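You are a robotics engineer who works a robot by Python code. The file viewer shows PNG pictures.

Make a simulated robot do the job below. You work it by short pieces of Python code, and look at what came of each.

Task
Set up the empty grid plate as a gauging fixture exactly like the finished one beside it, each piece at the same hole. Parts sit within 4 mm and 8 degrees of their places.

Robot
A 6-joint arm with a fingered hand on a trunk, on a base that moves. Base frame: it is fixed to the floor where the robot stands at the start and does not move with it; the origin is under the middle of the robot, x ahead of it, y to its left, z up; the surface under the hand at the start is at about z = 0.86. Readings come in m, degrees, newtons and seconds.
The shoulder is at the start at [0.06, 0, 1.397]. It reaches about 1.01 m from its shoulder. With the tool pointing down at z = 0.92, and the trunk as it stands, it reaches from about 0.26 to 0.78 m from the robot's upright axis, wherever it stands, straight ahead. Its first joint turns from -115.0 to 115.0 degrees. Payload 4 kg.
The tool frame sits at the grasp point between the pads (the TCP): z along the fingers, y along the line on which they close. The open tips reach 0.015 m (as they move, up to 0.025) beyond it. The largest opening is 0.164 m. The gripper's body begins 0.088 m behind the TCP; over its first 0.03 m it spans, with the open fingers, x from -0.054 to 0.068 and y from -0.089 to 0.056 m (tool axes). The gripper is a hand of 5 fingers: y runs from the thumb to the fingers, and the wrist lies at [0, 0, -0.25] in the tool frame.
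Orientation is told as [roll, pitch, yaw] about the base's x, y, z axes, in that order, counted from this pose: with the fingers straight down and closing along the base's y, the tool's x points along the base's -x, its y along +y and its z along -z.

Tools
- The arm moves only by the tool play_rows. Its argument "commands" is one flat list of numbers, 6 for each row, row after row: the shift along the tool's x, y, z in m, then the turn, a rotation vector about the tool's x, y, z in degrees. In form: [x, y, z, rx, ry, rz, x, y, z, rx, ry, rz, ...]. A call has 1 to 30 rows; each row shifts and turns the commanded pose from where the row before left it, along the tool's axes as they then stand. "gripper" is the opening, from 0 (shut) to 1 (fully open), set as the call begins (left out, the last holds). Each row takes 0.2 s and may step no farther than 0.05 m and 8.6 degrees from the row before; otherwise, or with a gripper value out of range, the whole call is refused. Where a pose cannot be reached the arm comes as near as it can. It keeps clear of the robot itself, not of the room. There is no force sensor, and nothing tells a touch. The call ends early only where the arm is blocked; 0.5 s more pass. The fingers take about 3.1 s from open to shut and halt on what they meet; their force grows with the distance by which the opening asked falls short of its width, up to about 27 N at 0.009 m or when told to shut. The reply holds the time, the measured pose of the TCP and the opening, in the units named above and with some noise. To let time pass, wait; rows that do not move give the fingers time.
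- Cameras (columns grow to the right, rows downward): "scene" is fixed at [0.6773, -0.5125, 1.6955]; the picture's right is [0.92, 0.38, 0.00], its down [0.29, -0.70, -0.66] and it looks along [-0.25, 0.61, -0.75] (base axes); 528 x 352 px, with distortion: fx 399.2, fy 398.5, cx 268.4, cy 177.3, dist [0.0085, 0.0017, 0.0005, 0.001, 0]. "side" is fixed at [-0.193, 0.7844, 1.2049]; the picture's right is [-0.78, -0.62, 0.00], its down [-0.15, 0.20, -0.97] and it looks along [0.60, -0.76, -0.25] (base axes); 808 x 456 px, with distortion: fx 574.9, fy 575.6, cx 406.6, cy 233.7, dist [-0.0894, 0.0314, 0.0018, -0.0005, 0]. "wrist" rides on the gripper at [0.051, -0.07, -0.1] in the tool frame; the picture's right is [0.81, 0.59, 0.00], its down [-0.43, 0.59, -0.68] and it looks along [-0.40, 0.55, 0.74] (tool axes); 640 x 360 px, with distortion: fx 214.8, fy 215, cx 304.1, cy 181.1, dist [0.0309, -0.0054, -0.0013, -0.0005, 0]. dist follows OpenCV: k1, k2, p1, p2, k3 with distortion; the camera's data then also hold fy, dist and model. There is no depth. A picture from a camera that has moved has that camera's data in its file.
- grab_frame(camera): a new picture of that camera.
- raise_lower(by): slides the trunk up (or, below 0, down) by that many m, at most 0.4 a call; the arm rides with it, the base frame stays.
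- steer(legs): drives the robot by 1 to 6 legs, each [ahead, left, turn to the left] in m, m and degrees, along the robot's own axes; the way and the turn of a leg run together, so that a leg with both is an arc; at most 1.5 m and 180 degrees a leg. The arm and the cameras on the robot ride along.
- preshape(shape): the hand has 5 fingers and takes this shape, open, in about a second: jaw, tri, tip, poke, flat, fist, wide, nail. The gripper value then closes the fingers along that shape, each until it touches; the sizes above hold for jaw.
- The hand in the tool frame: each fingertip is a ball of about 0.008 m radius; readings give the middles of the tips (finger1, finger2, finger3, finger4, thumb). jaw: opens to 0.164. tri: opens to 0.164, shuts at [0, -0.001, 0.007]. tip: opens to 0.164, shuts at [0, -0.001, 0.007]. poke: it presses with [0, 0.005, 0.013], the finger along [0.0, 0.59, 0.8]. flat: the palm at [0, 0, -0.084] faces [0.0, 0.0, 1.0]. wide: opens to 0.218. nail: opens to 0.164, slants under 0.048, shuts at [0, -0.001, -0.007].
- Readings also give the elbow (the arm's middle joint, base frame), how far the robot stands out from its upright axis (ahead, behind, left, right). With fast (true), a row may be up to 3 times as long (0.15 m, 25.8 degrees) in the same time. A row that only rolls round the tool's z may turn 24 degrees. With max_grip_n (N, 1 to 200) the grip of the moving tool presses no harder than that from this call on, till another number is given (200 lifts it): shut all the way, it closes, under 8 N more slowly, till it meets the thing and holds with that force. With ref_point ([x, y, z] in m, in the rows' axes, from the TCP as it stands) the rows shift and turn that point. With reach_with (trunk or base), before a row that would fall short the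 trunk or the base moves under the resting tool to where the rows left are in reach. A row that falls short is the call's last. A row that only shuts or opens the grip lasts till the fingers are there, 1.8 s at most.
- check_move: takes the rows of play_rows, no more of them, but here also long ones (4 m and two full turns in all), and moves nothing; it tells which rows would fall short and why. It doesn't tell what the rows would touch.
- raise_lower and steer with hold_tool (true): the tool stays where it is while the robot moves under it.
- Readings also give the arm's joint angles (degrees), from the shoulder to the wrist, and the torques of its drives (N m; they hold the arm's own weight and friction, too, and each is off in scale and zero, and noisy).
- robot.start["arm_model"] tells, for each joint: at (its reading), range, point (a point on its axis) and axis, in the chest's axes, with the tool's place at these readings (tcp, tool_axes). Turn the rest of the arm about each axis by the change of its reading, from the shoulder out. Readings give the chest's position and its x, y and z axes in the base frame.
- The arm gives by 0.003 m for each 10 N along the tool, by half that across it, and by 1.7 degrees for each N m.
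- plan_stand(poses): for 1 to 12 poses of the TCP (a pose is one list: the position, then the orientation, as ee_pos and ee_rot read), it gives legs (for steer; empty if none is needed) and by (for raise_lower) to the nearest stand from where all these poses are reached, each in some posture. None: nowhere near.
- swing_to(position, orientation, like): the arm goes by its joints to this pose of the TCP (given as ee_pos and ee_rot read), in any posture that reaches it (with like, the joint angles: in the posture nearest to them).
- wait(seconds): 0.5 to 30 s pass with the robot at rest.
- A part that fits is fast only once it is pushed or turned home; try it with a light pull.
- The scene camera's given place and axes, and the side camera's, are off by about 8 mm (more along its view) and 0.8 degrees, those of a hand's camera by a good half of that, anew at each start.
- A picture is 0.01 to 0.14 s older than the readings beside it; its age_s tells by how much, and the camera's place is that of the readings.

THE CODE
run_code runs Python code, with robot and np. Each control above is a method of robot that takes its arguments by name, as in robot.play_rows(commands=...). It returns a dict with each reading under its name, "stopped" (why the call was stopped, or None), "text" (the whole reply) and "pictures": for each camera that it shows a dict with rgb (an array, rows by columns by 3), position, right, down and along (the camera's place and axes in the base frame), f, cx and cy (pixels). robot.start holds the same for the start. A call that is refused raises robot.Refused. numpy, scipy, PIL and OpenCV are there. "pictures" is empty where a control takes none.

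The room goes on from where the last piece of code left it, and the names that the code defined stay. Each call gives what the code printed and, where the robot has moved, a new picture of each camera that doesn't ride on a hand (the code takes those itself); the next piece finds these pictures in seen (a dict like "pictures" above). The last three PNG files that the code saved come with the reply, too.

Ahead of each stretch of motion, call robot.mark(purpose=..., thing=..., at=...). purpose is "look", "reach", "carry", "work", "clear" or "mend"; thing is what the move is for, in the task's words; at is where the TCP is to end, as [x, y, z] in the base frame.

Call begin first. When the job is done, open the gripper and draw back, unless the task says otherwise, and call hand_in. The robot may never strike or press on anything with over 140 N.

Request:
begin()

```text
The code runs in /workdir/runs/start0.
clock: 0.0
ee_pos: [0.5158, 0.064, 1.1793]
ee_rot: [0.0, 0.1, 0.0]
finger_gap: 0.1635
shape: jaw
fingertips: [[0.085, -0.0278, 0.0069], [0.0524, 0.074, 0.0069], [-0.0525, 0.073, 0.0067], [-0.0851, -0.0279, 0.0069], [0.0, -0.0901, 0.0076]]
joint angles: [-7.8, 21.5, 0.0, 117.9, 0.0, 40.6, -82.2]
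joint torques: [-0.17, -20.96, -0.22, -9.17, -0.38, 0.13, 0.06]
elbow: [0.2235, 0.0224, 1.7102]
trunk travel left (down, up): [-0.925, 0.065]
robot x, y, heading: [0.0007, 0.0002, 0.0]
stands out: [0.612, 0.308, 0.308, 0.308]
chest position: [0.0013, 0.0012, 1.3955]
chest axes: [[1.0, 0.0, -0.0013], [0.0, 1.0, -0.0011], [0.0013, 0.0011, 1.0]]
at 0 s; pictures: scene, side
```

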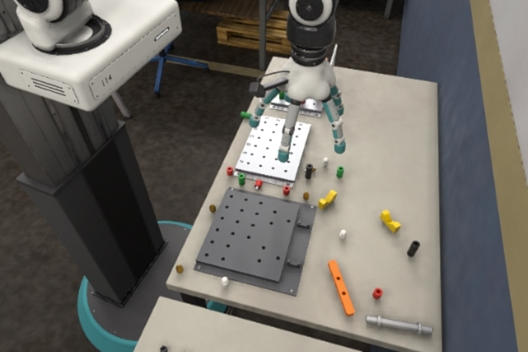

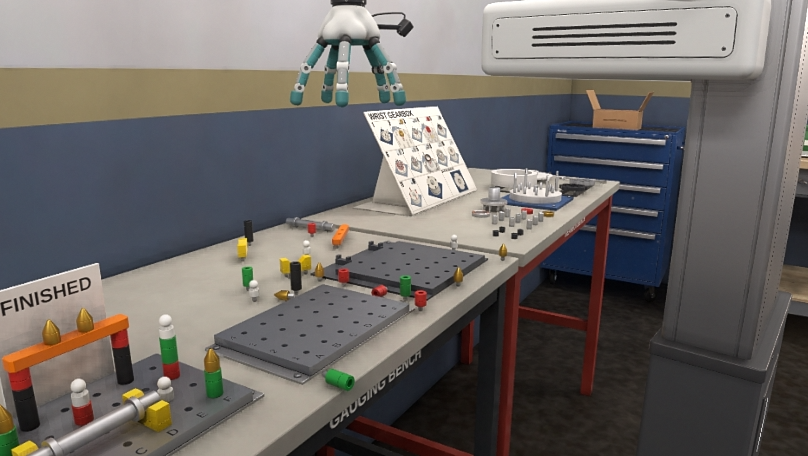

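```python
import cv2, json
from PIL import Image
print(robot.start.keys())
print(robot.start['arm_model'])
def save(rgb,name,scale=1,box=None):
    im=Image.fromarray(np.asarray(rgb).astype(np.uint8))
    if box: im=im.crop(box)
    if scale!=1: im=im.resize((int(im.width*scale),int(im.height*scale)),Image.BICUBIC)
    im.save(name)
P={}
for c in ['scene','side','wrist']:
    r=robot.grab_frame(camera=c)
    P[c]=r['pictures'][c]
    print({k:v for k,v in P[c].items() if k!='rgb'})
save(P['scene']['rgb'],'a.png',4,(150,60,460,352))
save(P['side']['rgb'],'b.png',2.5,(0,190,560,456))
save(P['wrist']['rgb'],'c.png',2.2)
```

```text
dict_keys(['stopped', 'text', 'clock', 'ee_pos', 'ee_rot', 'finger_gap', 'shape', 'fingertips', 'joint angles', 'joint torques', 'elbow', 'trunk travel left (down, up)', 'robot x, y, heading', 'stands out', 'chest position', 'chest axes', 'pictures', 'arm_model'])
{'at': [-7.75, 21.45, 0.0, 117.92, -0.02, 40.62, -82.22], 'range': [[-112.0, 112.0], [-18.0, 155.0], [0.0, 0.0], [2.0, 147.0], [-164.0, 164.0], [-81.0, 81.0], [-172.0, 172.0]], 'point': [[0.0583, -0.0014, -0.0996], [0.0582, -0.0015, 0.0004], [0.0964, 0.0036, 0.099], [0.2215, 0.0204, 0.3147], [0.3344, 0.0359, 0.2421], [0.512, 0.0602, 0.0337], [0.5121, 0.0603, -0.0363]], 'axis': [[0.0013, 0.0011, -1.0], [-0.1349, 0.9909, 0.0009], [0.0, 0.0, 0.0], [-0.1349, 0.9909, 0.0009], [0.6462, 0.0886, -0.758], [-0.1352, 0.9908, 0.0006], [0.0016, 0.0009, -1.0]], 'slides': [False, False, False, False, False, False, False], 'tcp': [0.5124, 0.0605, -0.2163], 'tool_axes': [[-1.0, 0.0002, -0.0016], [0.0002, 1.0, 0.0009], [0.0016, 0.0009, -1.0]]}
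{'position': array([ 0.6773, -0.5125,  1.6955]), 'right': array([0.923 , 0.3847, 0.    ]), 'down': array([ 0.29  , -0.6958, -0.6571]), 'along': array([-0.2528,  0.6065, -0.7538]), 'f': 399.2, 'cx': 268.4, 'cy': 177.3, 'fy': 398.5, 'dist': array([0.0085, 0.0017, 0.0005, 0.001 , 0.    ]), 'model': 'radial', 'age_s': 0.054}
{'position': array([-0.193 ,  0.7844,  1.2049]), 'right': array([-0.7845, -0.6202,  0.    ]), 'down': array([-0.1546,  0.1956, -0.9684]), 'along': array([ 0.6006, -0.7597, -0.2493]), 'f': 574.9, 'cx': 406.6, 'cy': 233.7, 'fy': 575.6, 'dist': array([-0.0894,  0.0314,  0.0018, -0.0005,  0.    ]), 'model': 'radial', 'age_s': 0.062}
{'position': array([ 0.4647, -0.0071,  1.2799]), 'right': array([-8.100e-01,  5.865e-01,  4.000e-04]), 'down': array([0.4319, 0.5961, 0.6769]), 'along': array([ 0.3968,  0.5484, -0.7361]), 'f': 214.8, 'cx': 304.1, 'cy': 181.1, 'fy': 215.0, 'dist': array([ 0.0309, -0.0054, -0.0013, -0.0005,  0.    ]), 'model': 'radial', 'age_s': 0.039}
at 0 s; pictures: a.png, b.png, c.png
```

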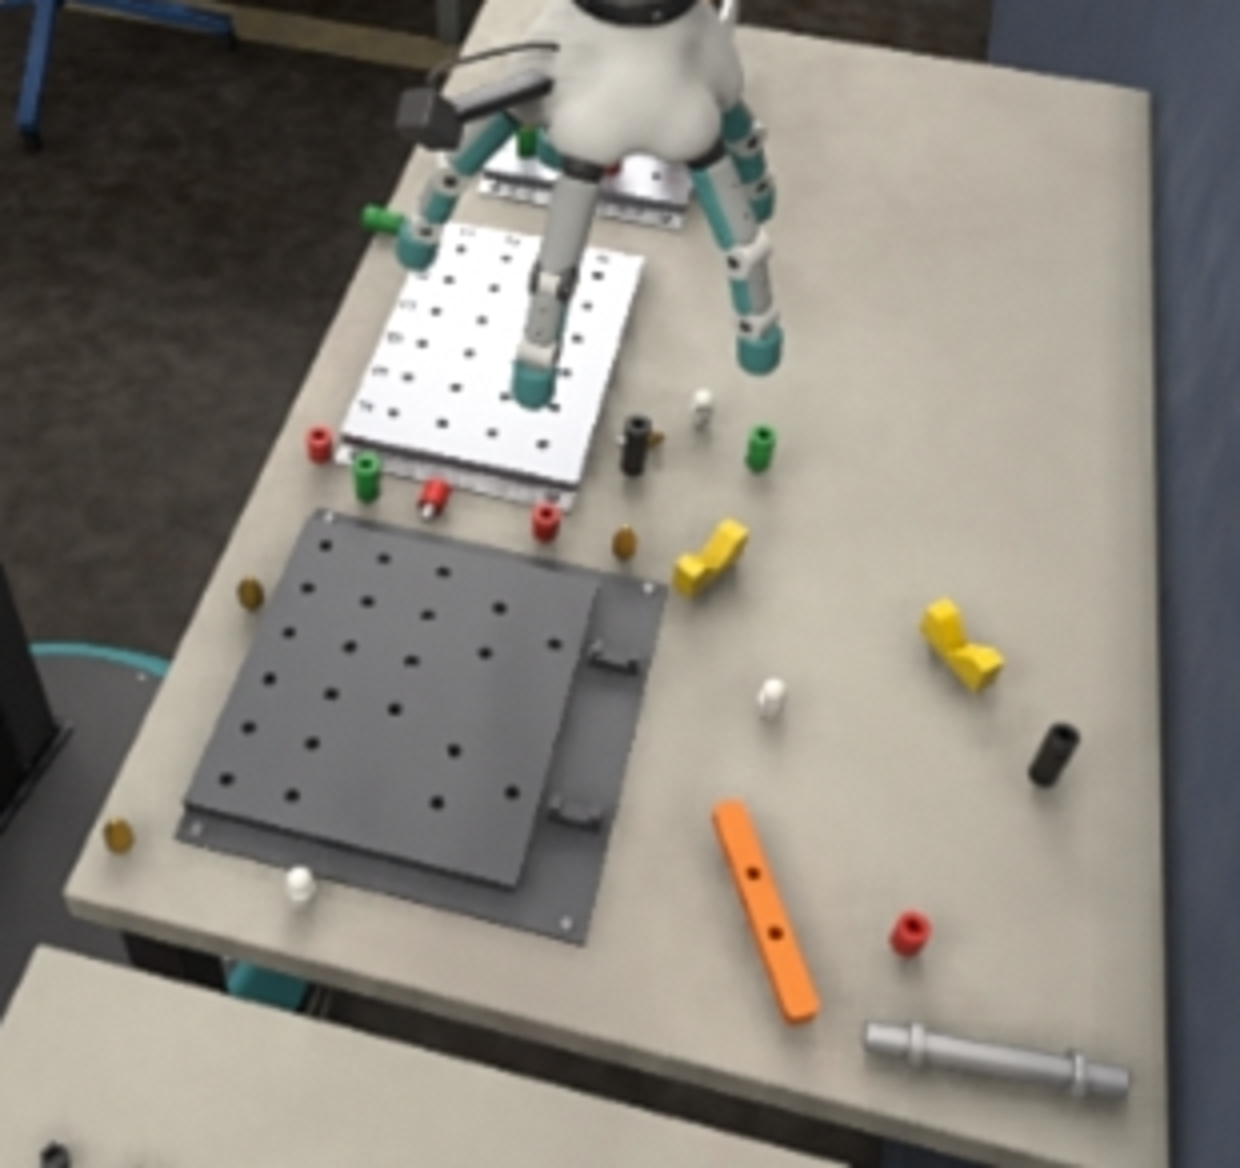

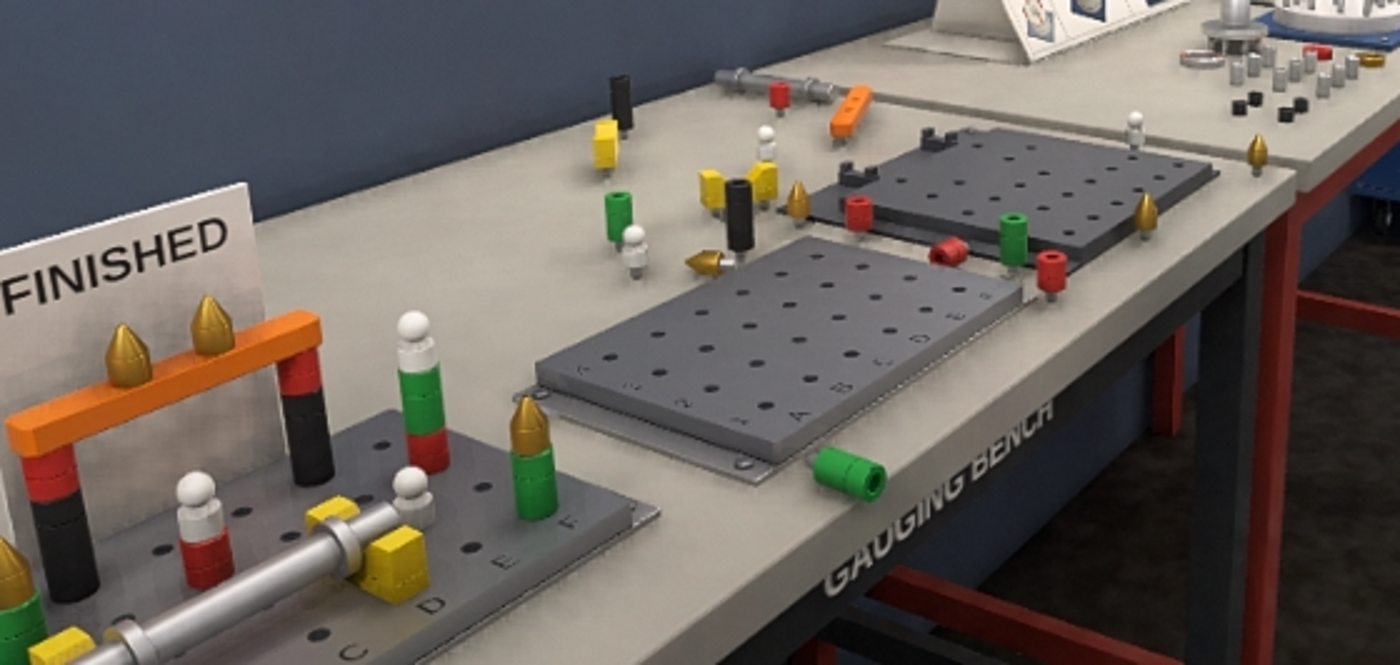

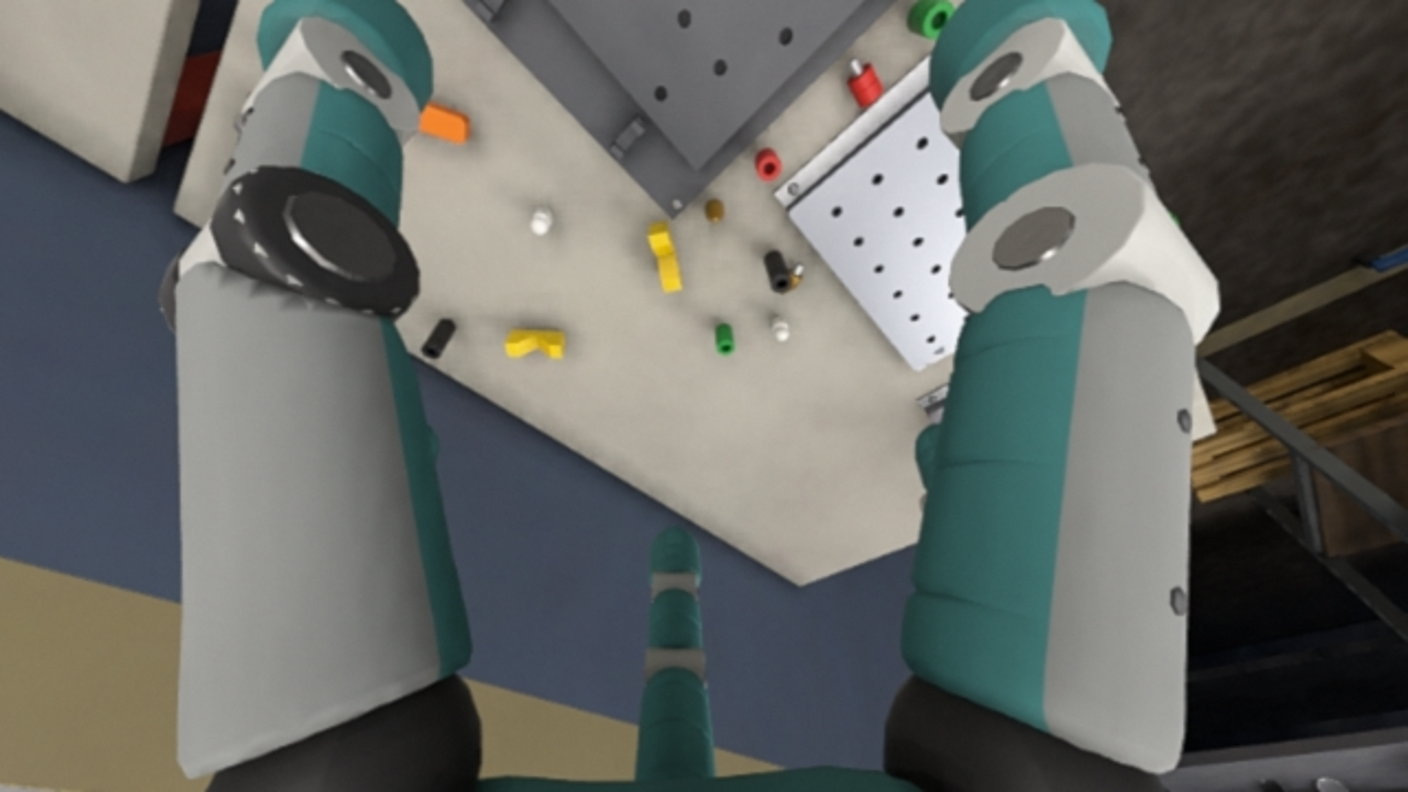

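```python
def grab(c,n=1):
    ims=[];p=None
    for i in range(n):
        p=robot.grab_frame(camera=c)['pictures'][c]; ims.append(p['rgb'].astype(np.float32))
    p=dict(p); p['rgb']=np.mean(ims,0)
    return p
S0={c:grab(c,12) for c in ['scene','side','wrist']}
def save(rgb,name,scale=1,box=None):
    a=np.asarray(rgb).astype(np.float32)
    if box: a=a[box[1]:box[3],box[0]:box[2]]
    if scale!=1: a=cv2.resize(a,None,fx=scale,fy=scale,interpolation=cv2.INTER_CUBIC)
    Image.fromarray(np.clip(a,0,255).astype(np.uint8)).save(name)
save(S0['side']['rgb'],'a.png',5,(0,280,280,456))
save(S0['side']['rgb'],'b.png',7,(225,205,425,320))
save(S0['side']['rgb'],'c.png',7,(315,220,525,400))
```

```text
at 0 s; pictures: a.png, b.png, c.png
```

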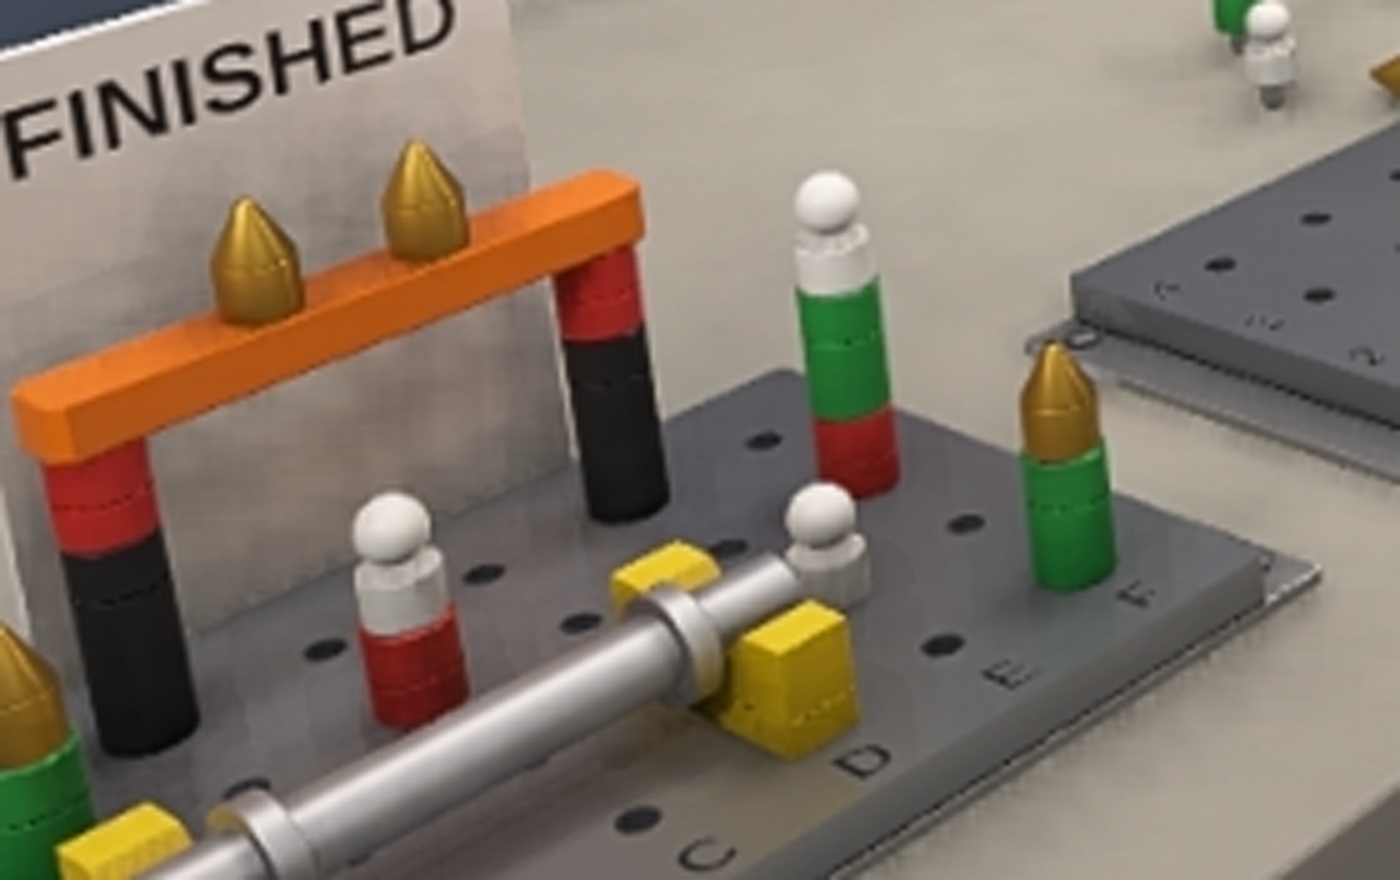

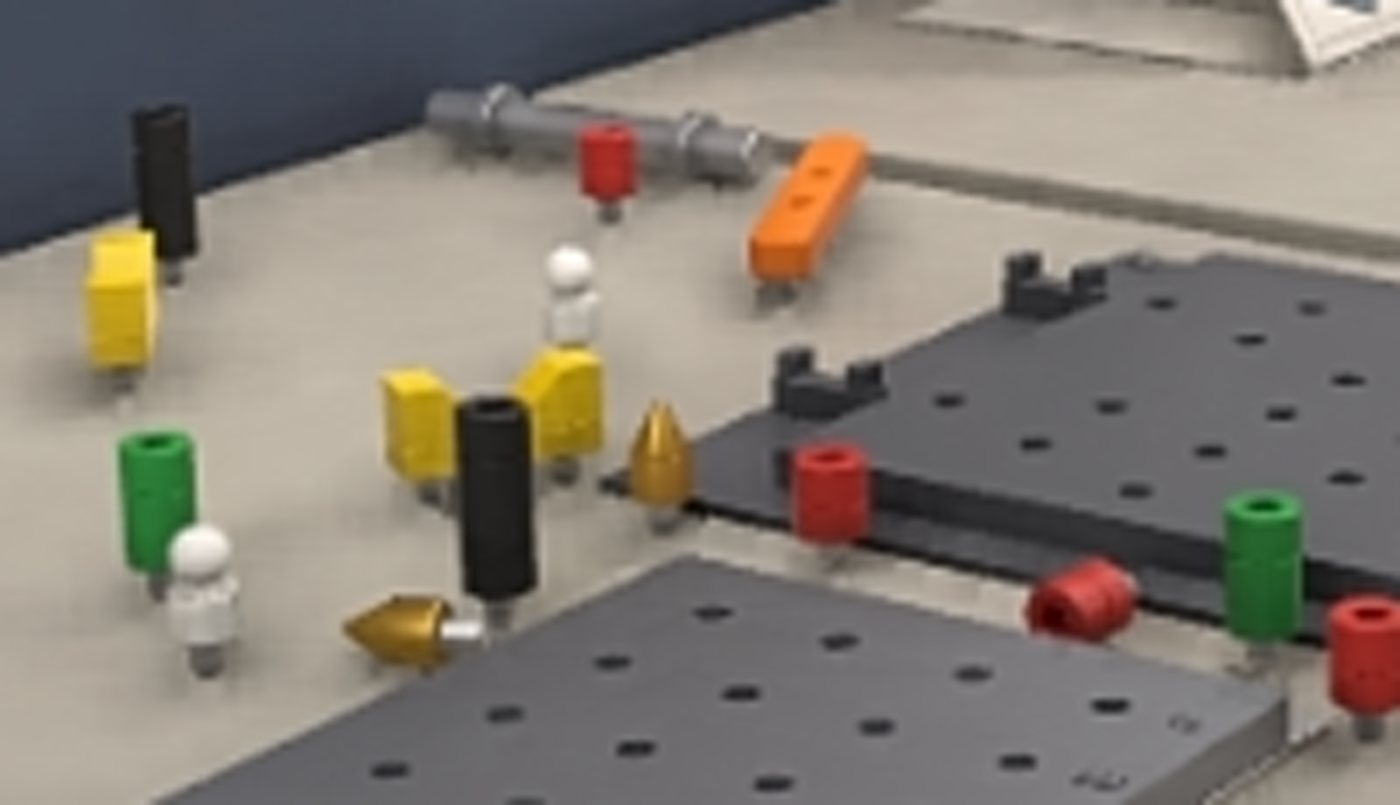

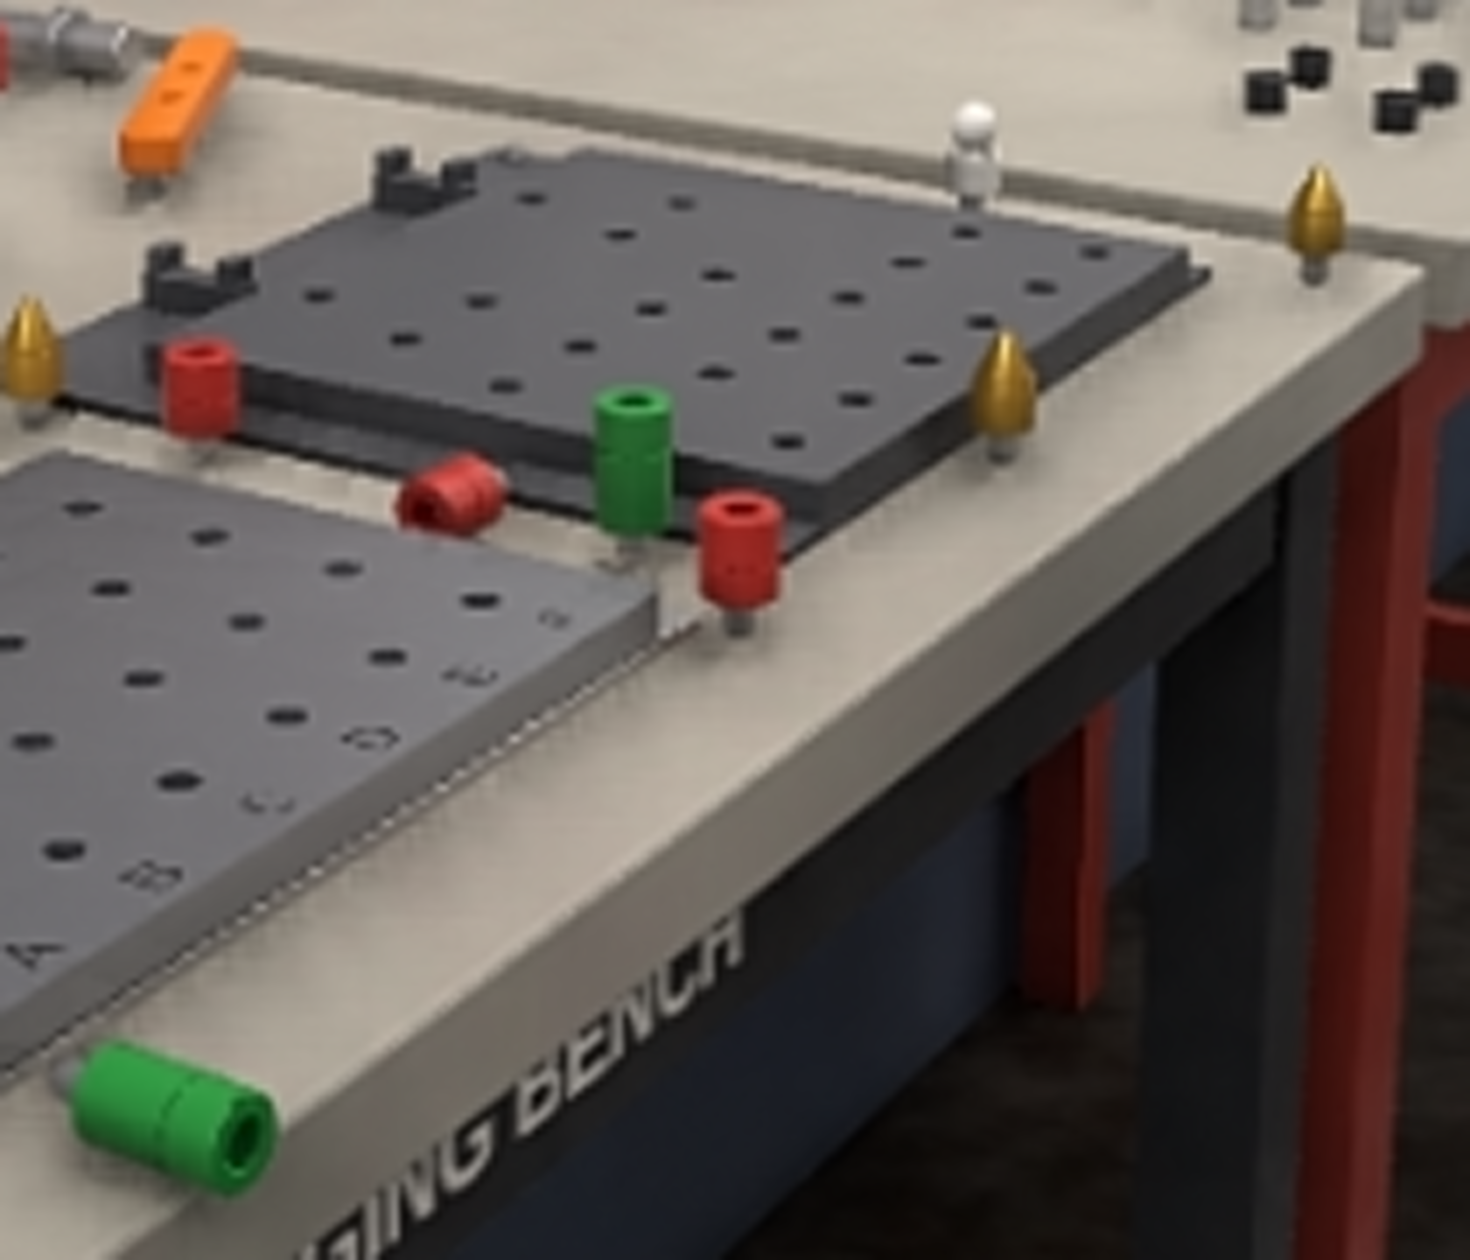

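```python
import time
from scipy.spatial.transform import Rotation as Rot
from scipy.optimize import least_squares
def camR(p): return np.array([p['right'],p['down'],p['along']],float)
def Kof(p): return np.array([[p['f'],0,p['cx']],[0,p['fy'],p['cy']],[0,0,1.]])
def proj(p,X):
    X=np.atleast_2d(np.asarray(X,float)); Y=(X-p['position'])@camR(p).T
    x=Y[:,0]/Y[:,2]; y=Y[:,1]/Y[:,2]; k1,k2,p1,p2,k3=p['dist']; r2=x*x+y*y
    d=1+k1*r2+k2*r2*r2+k3*r2**3
    xd=x*d+2*p1*x*y+p2*(r2+2*x*x); yd=y*d+p1*(r2+2*y*y)+2*p2*x*y
    return np.c_[p['f']*xd+p['cx'],p['fy']*yd+p['cy']]
def ray(p,uv):
    uv=np.atleast_2d(np.asarray(uv,float))
    n=cv2.undistortPointsIter(uv.reshape(-1,1,2),Kof(p),np.array(p['dist'],float),None,None,(cv2.TERM_CRITERIA_COUNT|cv2.TERM_CRITERIA_EPS,50,1e-10)).reshape(-1,2)
    d=np.c_[n,np.ones(len(n))]@camR(p); return d/np.linalg.norm(d,axis=1)[:,None]
def onz(p,uv,z):
    d=ray(p,uv); t=(z-p['position'][2])/d[:,2]; return p['position']+d*t[:,None]
def tri(obs):
    A=np.zeros((3,3));b=np.zeros(3)
    for p,uv in obs:
        d=ray(p,uv)[0]; M=np.eye(3)-np.outer(d,d); A+=M;b+=M@p['position']
    return np.linalg.solve(A,b)
def darkc(p,uv,r=3,it=2):
    g=p['rgb'].mean(2); u,v=uv
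    for _ in range(it):
        x0,y0=int(round(u)),int(round(v)); 
        w=g[y0-r:y0+r+1,x0-r:x0+r+1]
        bg=np.percentile(w,70); m=np.clip(bg-w-0.15*(bg-w.min()),0,None)
        yy,xx=np.mgrid[y0-r:y0+r+1,x0-r:x0+r+1]
        u,v=(m*xx).sum()/m.sum(),(m*yy).sum()/m.sum()
    return np.array([u,v])
def fromcrop(xy,scale,org): return (np.array(xy,float)+.5)/scale-.5+np.array(org)
# corners of the empty plate's grid
sc=S0['scene'];sd=S0['side'];wr=S0['wrist']
c_sc={'A1':(461,249),'A4':(598,275),'F1':(393,412),'F4':(542,443)}
c_sd={'A1':(765,405),'A4':(610,357),'F1':(959,290),'F4':(817,256)}
for k in c_sc:
    a=darkc(sc,fromcrop(c_sc[k],4,(150,60))); b=darkc(sd,fromcrop(c_sd[k],2.5,(0,190)),4)
    X=tri([(sc,a),(sd,b)]); print(k,a,b,X.round(4),proj(sc,X)-a,proj(sd,X)-b)
save(sc['rgb'],'a.png',8,(215,80,360,215))
save(sc['rgb'],'b.png',6,(170,170,440,345))
save(wr['rgb'],'c.png',5,(180,0,460,200))
```

```text
A1 [264.74693113 121.82214418] [305.88761271 351.80136116] [0.3092 0.3476 0.8839] [[ 0.77819491 -0.36973966]] [[2.04047406 0.57590469]]
A4 [299.09470021 128.16391819] [243.59958832 332.52953831] [0.4165 0.3619 0.8839] [[ 0.94437179 -0.60983762]] [[2.33714859 0.95656167]]
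F1 [247.84769948 162.73307633] [383.14844757 305.40613904] [0.3341 0.1696 0.8849] [[ 1.04260218 -0.31634468]] [[1.9936869  0.30852248]]
F4 [285.1705711  170.60134236] [326.32110014 292.16171606] [0.4409 0.1833 0.8848] [[ 1.31261048 -0.60065805]] [[2.37935954 0.68309428]]
at 0 s; pictures: a.png, b.png, c.png
```

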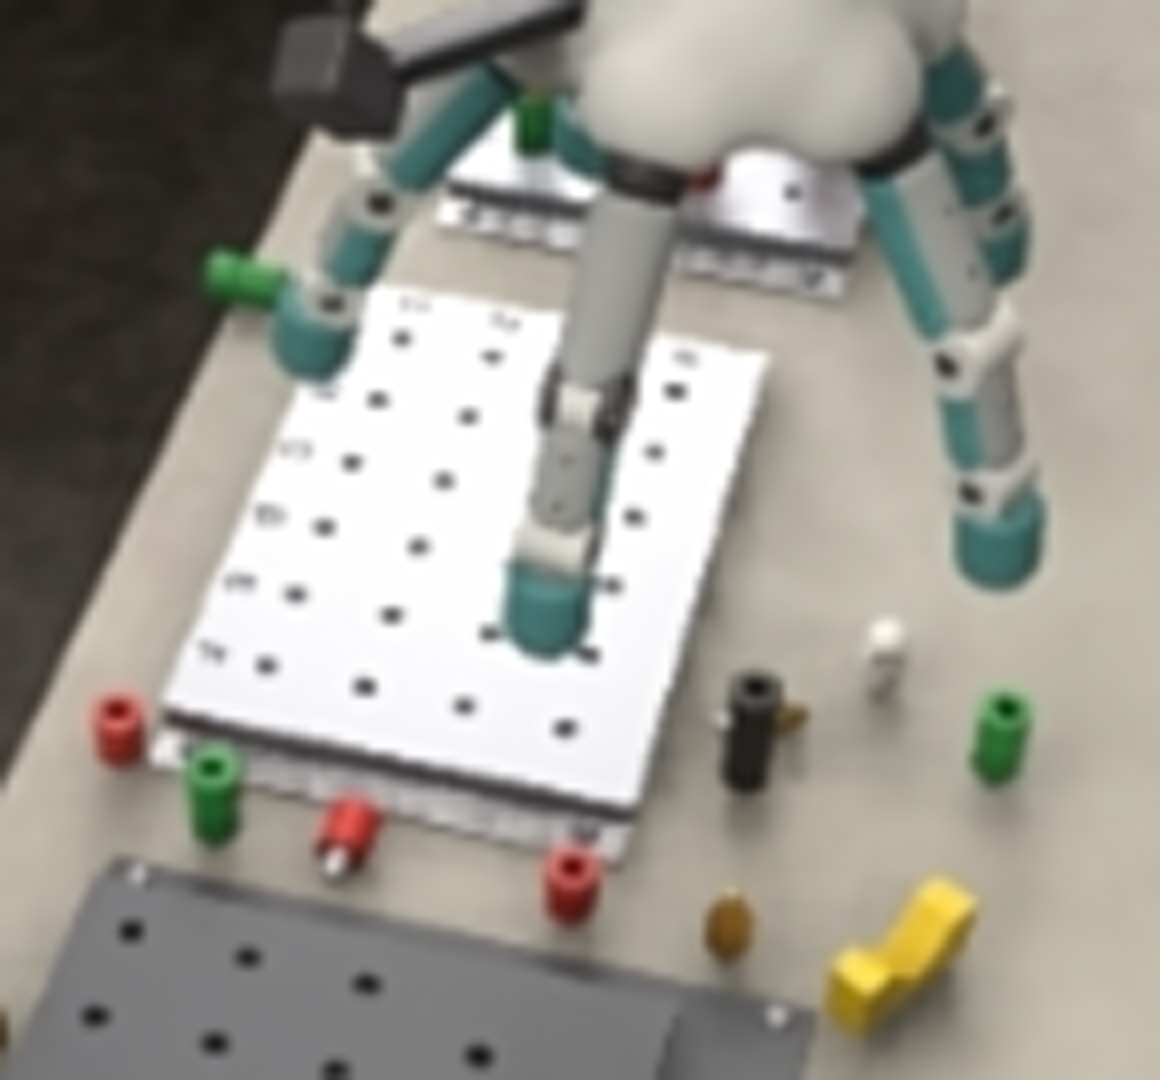

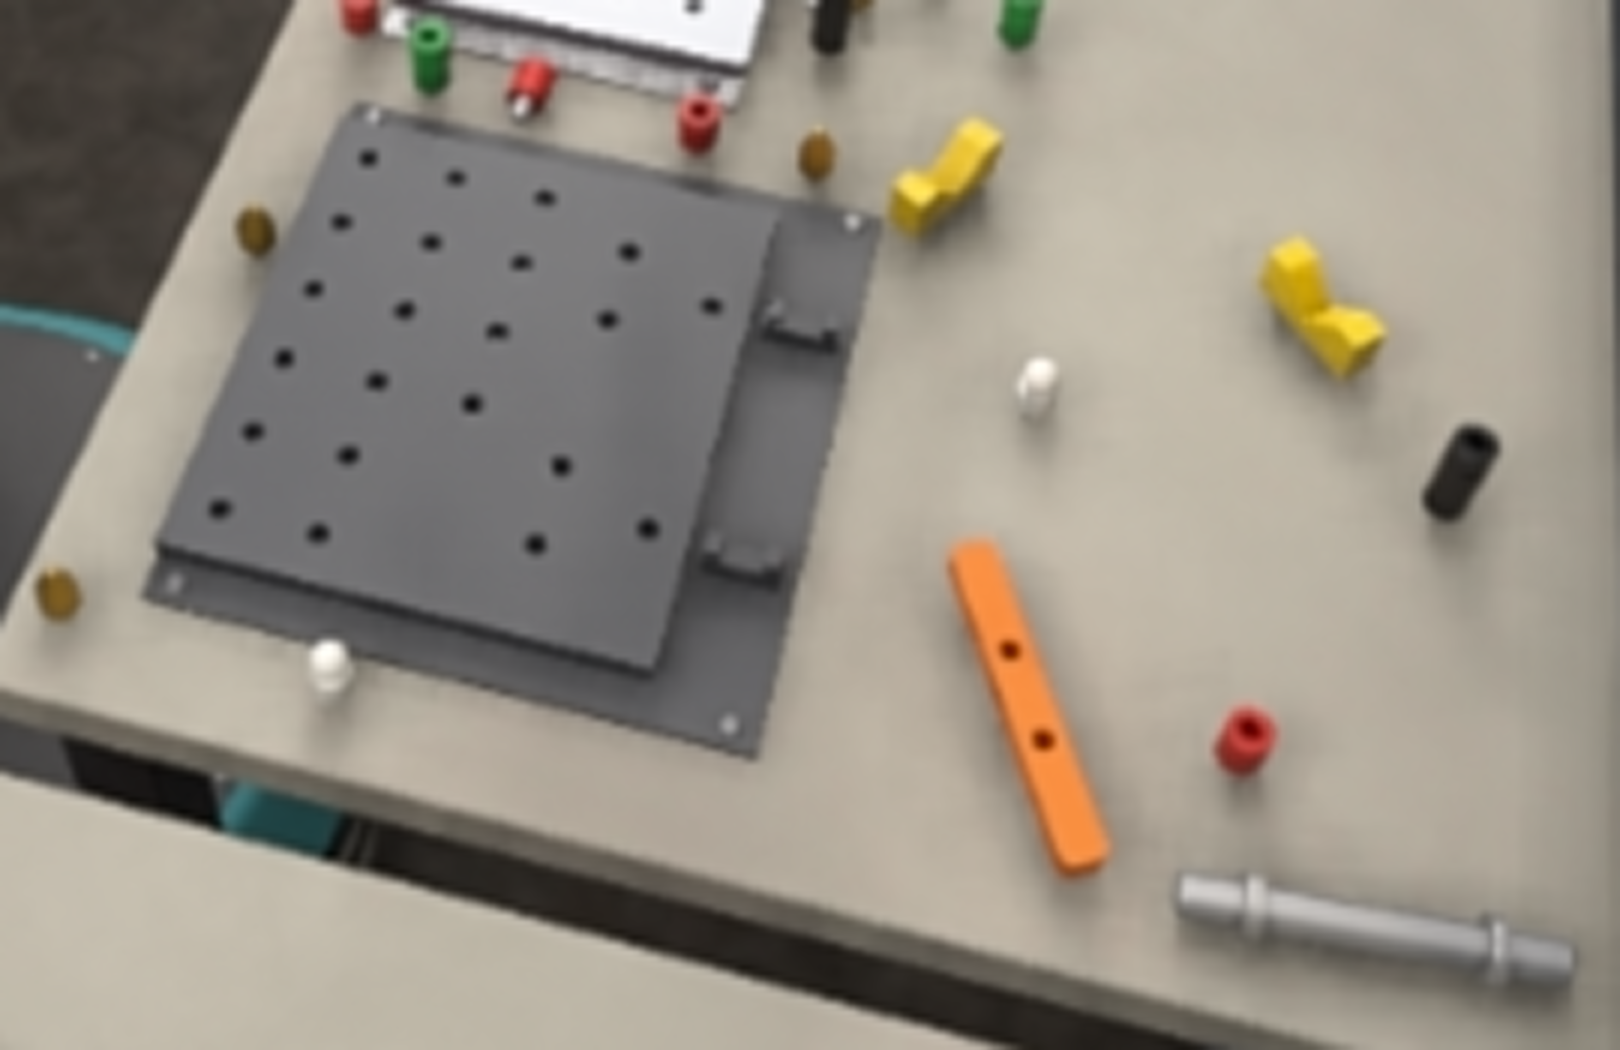

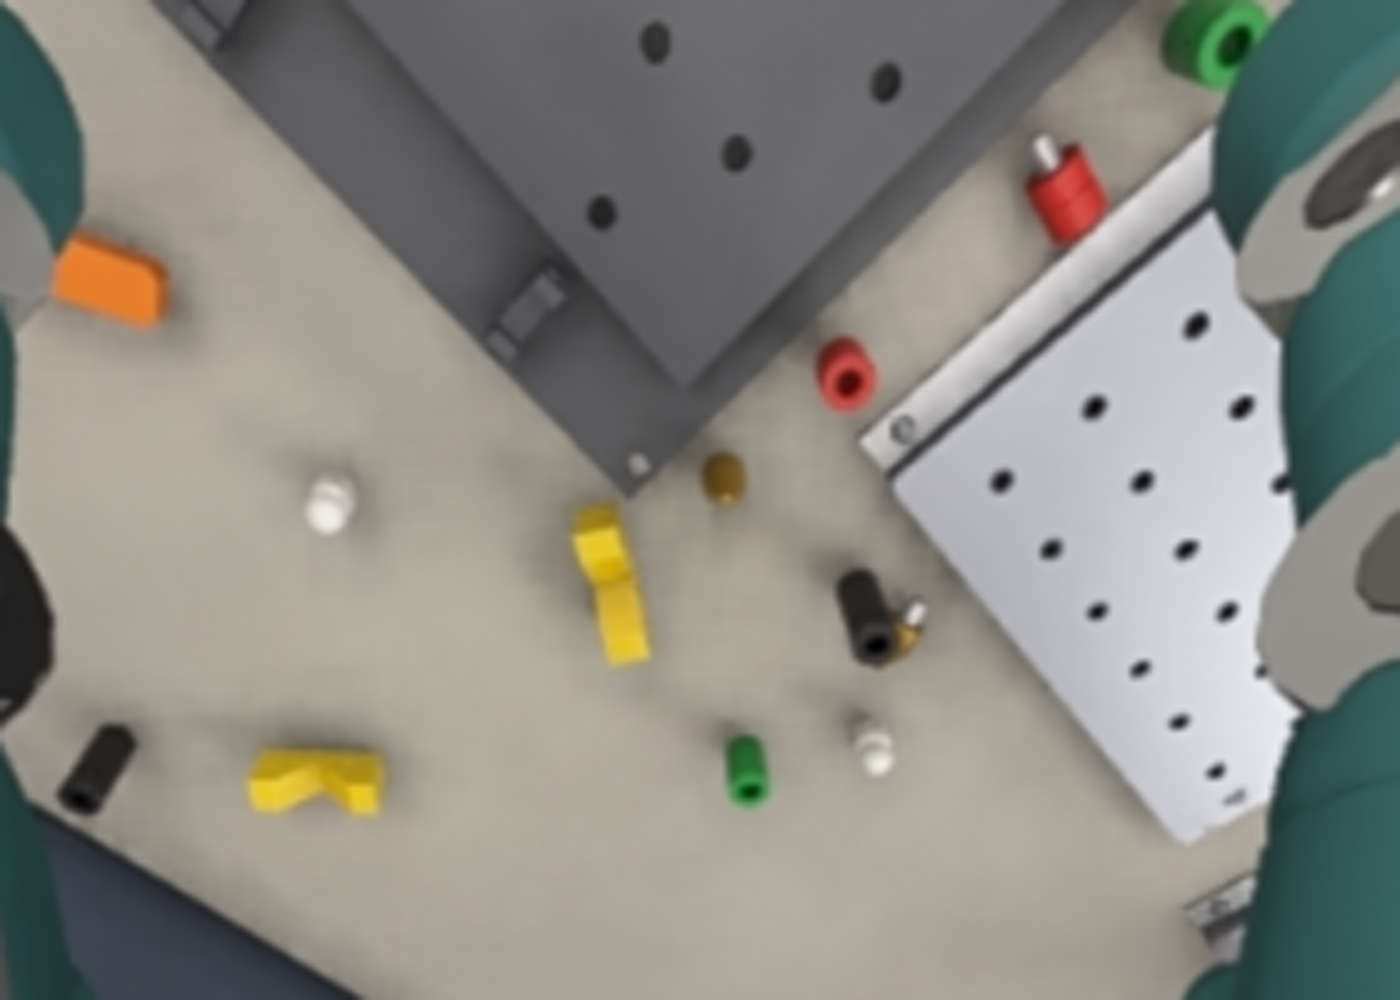

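```python
r=robot.grab_frame(camera='wrist'); print({k:v for k,v in r.items() if k!='pictures'})
def holec(p,uv,rx=4,ry=None,it=3):
    ry=ry or rx
    g=p['rgb'].mean(2); u,v=uv
    for _ in range(it):
        x0,y0=int(round(u)),int(round(v))
        if x0-rx<0 or y0-ry<0 or x0+rx>=g.shape[1] or y0+ry>=g.shape[0]: return None,0
        w=g[y0-ry:y0+ry+1,x0-rx:x0+rx+1]
        b=np.r_[w[0],w[-1],w[:,0],w[:,-1]]; bg=np.median(b)
        m=np.clip(bg-w-0.12*(bg-w.min()),0,None)
        yy,xx=np.mgrid[y0-ry:y0+ry+1,x0-rx:x0+rx+1]
        if m.sum()<=0: return None,0
        u,v=(m*xx).sum()/m.sum(),(m*yy).sum()/m.sum()
    q=(bg-w.min())/(np.abs(b-bg).max()+2)
    return np.array([u,v]),q
L='ABCDEF'
def gridH(corn):
    src=np.array([[0,0],[0,3],[5,0],[5,3]],np.float32); 
    return cv2.getPerspectiveTransform(src,np.array([corn[k] for k in ['A1','A4','F1','F4']],np.float32))
def appH(H,ij): return cv2.perspectiveTransform(np.array([[ij]],np.float64),H)[0,0]
OBS={}
for nm,p,corn,rx,ry in [('scene',sc,{k:fromcrop(v,4,(150,60)) for k,v in c_sc.items()},3,3),('side',sd,{k:fromcrop(v,2.5,(0,190)) for k,v in c_sd.items()},6,3)]:
    H=gridH(corn); OBS[nm]={}
    for i in range(6):
        for j in range(4):
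            u0=appH(H,(i,j)); u,q=holec(p,u0,rx,ry)
            if u is not None and q>2.0 and np.linalg.norm(u-u0)<1.5: OBS[nm]['P'+L[i]+str(j+1)]=u
    print(nm,len(OBS[nm]))
w={'F4':(1002,481),'E4':(1051,549),'D4':(1097,611),'C4':(1140,668),'B4':(1179,721),'A4':(1215,771),'F3':(1094,407),'E3':(1142,481),'D3':(1186,549),'C3':(1227,611),'F2':(1196,325),'E2':(1242,407)}
OBS['wrist0']={'P'+k:holec(wr,fromcrop(v,5,(180,0)),4 if k[0] in 'EF' else 3)[0] for k,v in w.items()}
tray_sc=[(368,158),(342,221),(314,288),(284,358),(253,431),(220,509),(456,178),(431,242),(405,310),(377,381),(348,455),(318,533),(545,198),(521,263),(498,331),(472,403),(629,251),(608,319),(561,466),(535,544),(711,306),(648,528)]
for i,v in enumerate(tray_sc): OBS['scene']['T%d'%i]=holec(sc,fromcrop(v,6,(170,170)),3)[0]
tray_sd={0:(788,441),1:(856,399),2:(922,359),4:(1041,287),5:(1095,251),7:(716,373),8:(785,334),9:(848,297),10:(907,263),11:(966,232),12:(506,385),13:(581,346),14:(652,308),15:(718,274),16:(405,338),17:(481,301),18:(621,234),19:(682,203),20:(319,295),21:(533,198)}
for i,v in tray_sd.items(): OBS['side']['T%d'%i]=holec(sd,fromcrop(v,7,(315,220)),4,2)[0]
for i,v in {12:(886,82),16:(736,153),17:(655,43),20:(601,213)}.items(): OBS['wrist0']['T%d'%i]=holec(wr,fromcrop(v,5,(180,0)),6)[0]
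for k,v in {'F4':(764,440),'F2':(965,523),'E1':(942,644),'C1':(638,819),'D4':(484,573),'C4':(324,649),'D3':(581,622)}.items(): OBS['side']['M'+k]=holec(sd,fromcrop(v,5,(0,280)),6,4)[0]
for i in range(22):
    k='T%d'%i
    if k in OBS['side']: print(k,tri([(sc,OBS['scene'][k]),(sd,OBS['side'][k])]).round(4))
for k in OBS['side']:
    if k[0]=='M': print(k,onz(sd,OBS['side'][k],0.884).round(4))
for k in OBS['wrist0']:
    if k in OBS['side']: print(k,tri([(wr,OBS['wrist0'][k]),(sd,OBS['side'][k])]).round(4))
```

```text
{'stopped': None, 'text': 'taken', 'taken': ''}
scene 15
side 24
T0 [0.3434 0.0451 0.8851]
T1 [0.3483 0.0097 0.8854]
T2 [ 0.3533 -0.026   0.8857]
T4 [ 0.3629 -0.0964  0.8861]
T5 [ 0.3679 -0.1322  0.8867]
T7 [0.3878 0.0149 0.8853]
T8 [ 0.3926 -0.0206  0.8855]
T9 [ 0.3974 -0.0563  0.886 ]
T10 [ 0.4026 -0.0916  0.8866]
T11 [ 0.4072 -0.1269  0.8864]
T12 [0.4225 0.0554 0.885 ]
T13 [0.4271 0.0202 0.8855]
T14 [ 0.4321 -0.0155  0.8859]
T15 [ 0.4371 -0.0509  0.8859]
T16 [0.4665 0.0432 0.8852]
T17 [0.4713 0.0076 0.8858]
T18 [ 0.4809 -0.0636  0.8862]
T19 [ 0.4859 -0.0987  0.8868]
T20 [0.5081 0.0307 0.8856]
T21 [ 0.5227 -0.0757  0.8866]
MF4 [[0.4218 0.4939 0.884 ]]
MF2 [[0.3494 0.4846 0.884 ]]
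ME1 [[0.3079 0.5159 0.884 ]]
MC1 [[0.2986 0.587  0.884 ]]
MD4 [[0.4112 0.5657 0.884 ]]
MC4 [[0.4058 0.6014 0.884 ]]
MD3 [[0.3749 0.561  0.884 ]]
PF4 [0.4406 0.1929 0.8897]
PE4 [0.4356 0.228  0.8895]
PD4 [0.4305 0.263  0.8896]
PC4 [0.4253 0.2982 0.8896]
PB4 [0.4203 0.3334 0.8893]
PA4 [0.4153 0.3689 0.8892]
PF3 [0.4054 0.1881 0.8894]
PE3 [0.4003 0.2231 0.8893]
PD3 [0.3953 0.2583 0.8892]
PC3 [0.39   0.2934 0.8891]
PF2 [0.37   0.1832 0.8887]
PE2 [0.365  0.2184 0.8888]
T12 [0.4231 0.0665 0.8886]
T16 [0.4664 0.055  0.8894]
T17 [0.4715 0.0198 0.8898]
T20 [0.5076 0.043  0.8904]
at 0 s; pictures: none, as the robot has not moved
```

```python
R0=np.array([[-1,0,0],[0,1,0],[0,0,-1.]])
def Rof(rpy): return Rot.from_euler('xyz',rpy,degrees=True).as_matrix()@R0
def rpyof(R): return Rot.from_matrix(R@R0.T).as_euler('xyz',degrees=True)
st=robot.start
Rt=Rof(st['ee_rot']); pt=np.array(st['ee_pos'])
tips=np.array(st['fingertips'])@Rt.T+pt
print(tips)
print('wrist in tool',(wr['position']-pt)@Rt, camR(wr)@Rt)
ps=[robot.grab_frame(camera='wrist')['pictures']['wrist'] for i in range(8)]
print(np.array([p['position'] for p in ps])); print(np.array([p['along'] for p in ps]))
def view(p,box,scale,pts=(),circ=(),lines=(),name=None):
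    x0,y0,x1,y1=box
    a=cv2.resize(np.asarray(p['rgb'],np.float32)[y0:y1,x0:x1],None,fx=scale,fy=scale,interpolation=cv2.INTER_CUBIC)
    a=np.ascontiguousarray(np.clip(a,0,255).astype(np.uint8))
    T=lambda uv: (np.asarray(uv)-[x0,y0]+.5)*scale-.5
    for X in pts:
        u=T(proj(p,X)[0]); cv2.drawMarker(a,(int(round(u[0])),int(round(u[1]))),(255,0,255),cv2.MARKER_CROSS,9,1)
    for X,r in circ:
        u=T(proj(p,X)[0]); d=(np.asarray(X)-p['position'])@p['along']
        cv2.circle(a,(int(u[0]*16),int(u[1]*16)),int(r*p['f']/d*scale*16),(255,0,255),1,cv2.LINE_AA,4)
    for Xs in lines:
        u=T(proj(p,Xs)); cv2.polylines(a,[np.round(u*16).astype(np.int32)],False,(255,0,255),1,cv2.LINE_AA,4)
    if name: Image.fromarray(a).save(name)
    return a
view(sd,(270,0,430,120),8,circ=[(t,.008) for t in tips],name='a.png')
view(sc,(240,40,360,170),8,circ=[(t,.008) for t in tips],name='b.png')
view(wr,(0,0,640,360),2,circ=[(t,.008) for t in tips],name='c.png')
```

```text
[[ 0.43078809  0.0362      1.17254836]
 [ 0.46338804  0.138       1.17249147]
 [ 0.56828823  0.137       1.17250838]
 [ 0.60088783  0.0361      1.17225148]
 [ 0.51578674 -0.0261      1.17170001]]
wrist in tool [ 0.0512755  -0.0711     -0.10051066] [[ 0.80999946  0.5865      0.00101372]
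 [-0.43071793  0.5961     -0.67765278]
 [-0.39808413  0.5484      0.73540633]]
[[ 0.4647 -0.0071  1.2799]
 [ 0.4647 -0.0071  1.2799]
 [ 0.4647 -0.0071  1.2799]
 [ 0.4647 -0.0071  1.2799]
 [ 0.4647 -0.0071  1.2799]
 [ 0.4647 -0.0071  1.2799]
 [ 0.4647 -0.0071  1.2799]
 [ 0.4647 -0.0071  1.2799]]
[[ 0.3968  0.5484 -0.7361]
 [ 0.3968  0.5484 -0.7361]
 [ 0.3968  0.5484 -0.7361]
 [ 0.3968  0.5484 -0.7361]
 [ 0.3968  0.5484 -0.7361]
 [ 0.3968  0.5484 -0.7361]
 [ 0.3968  0.5484 -0.7361]
 [ 0.3968  0.5484 -0.7361]]
at 0 s; pictures: a.png, b.png, c.png
```

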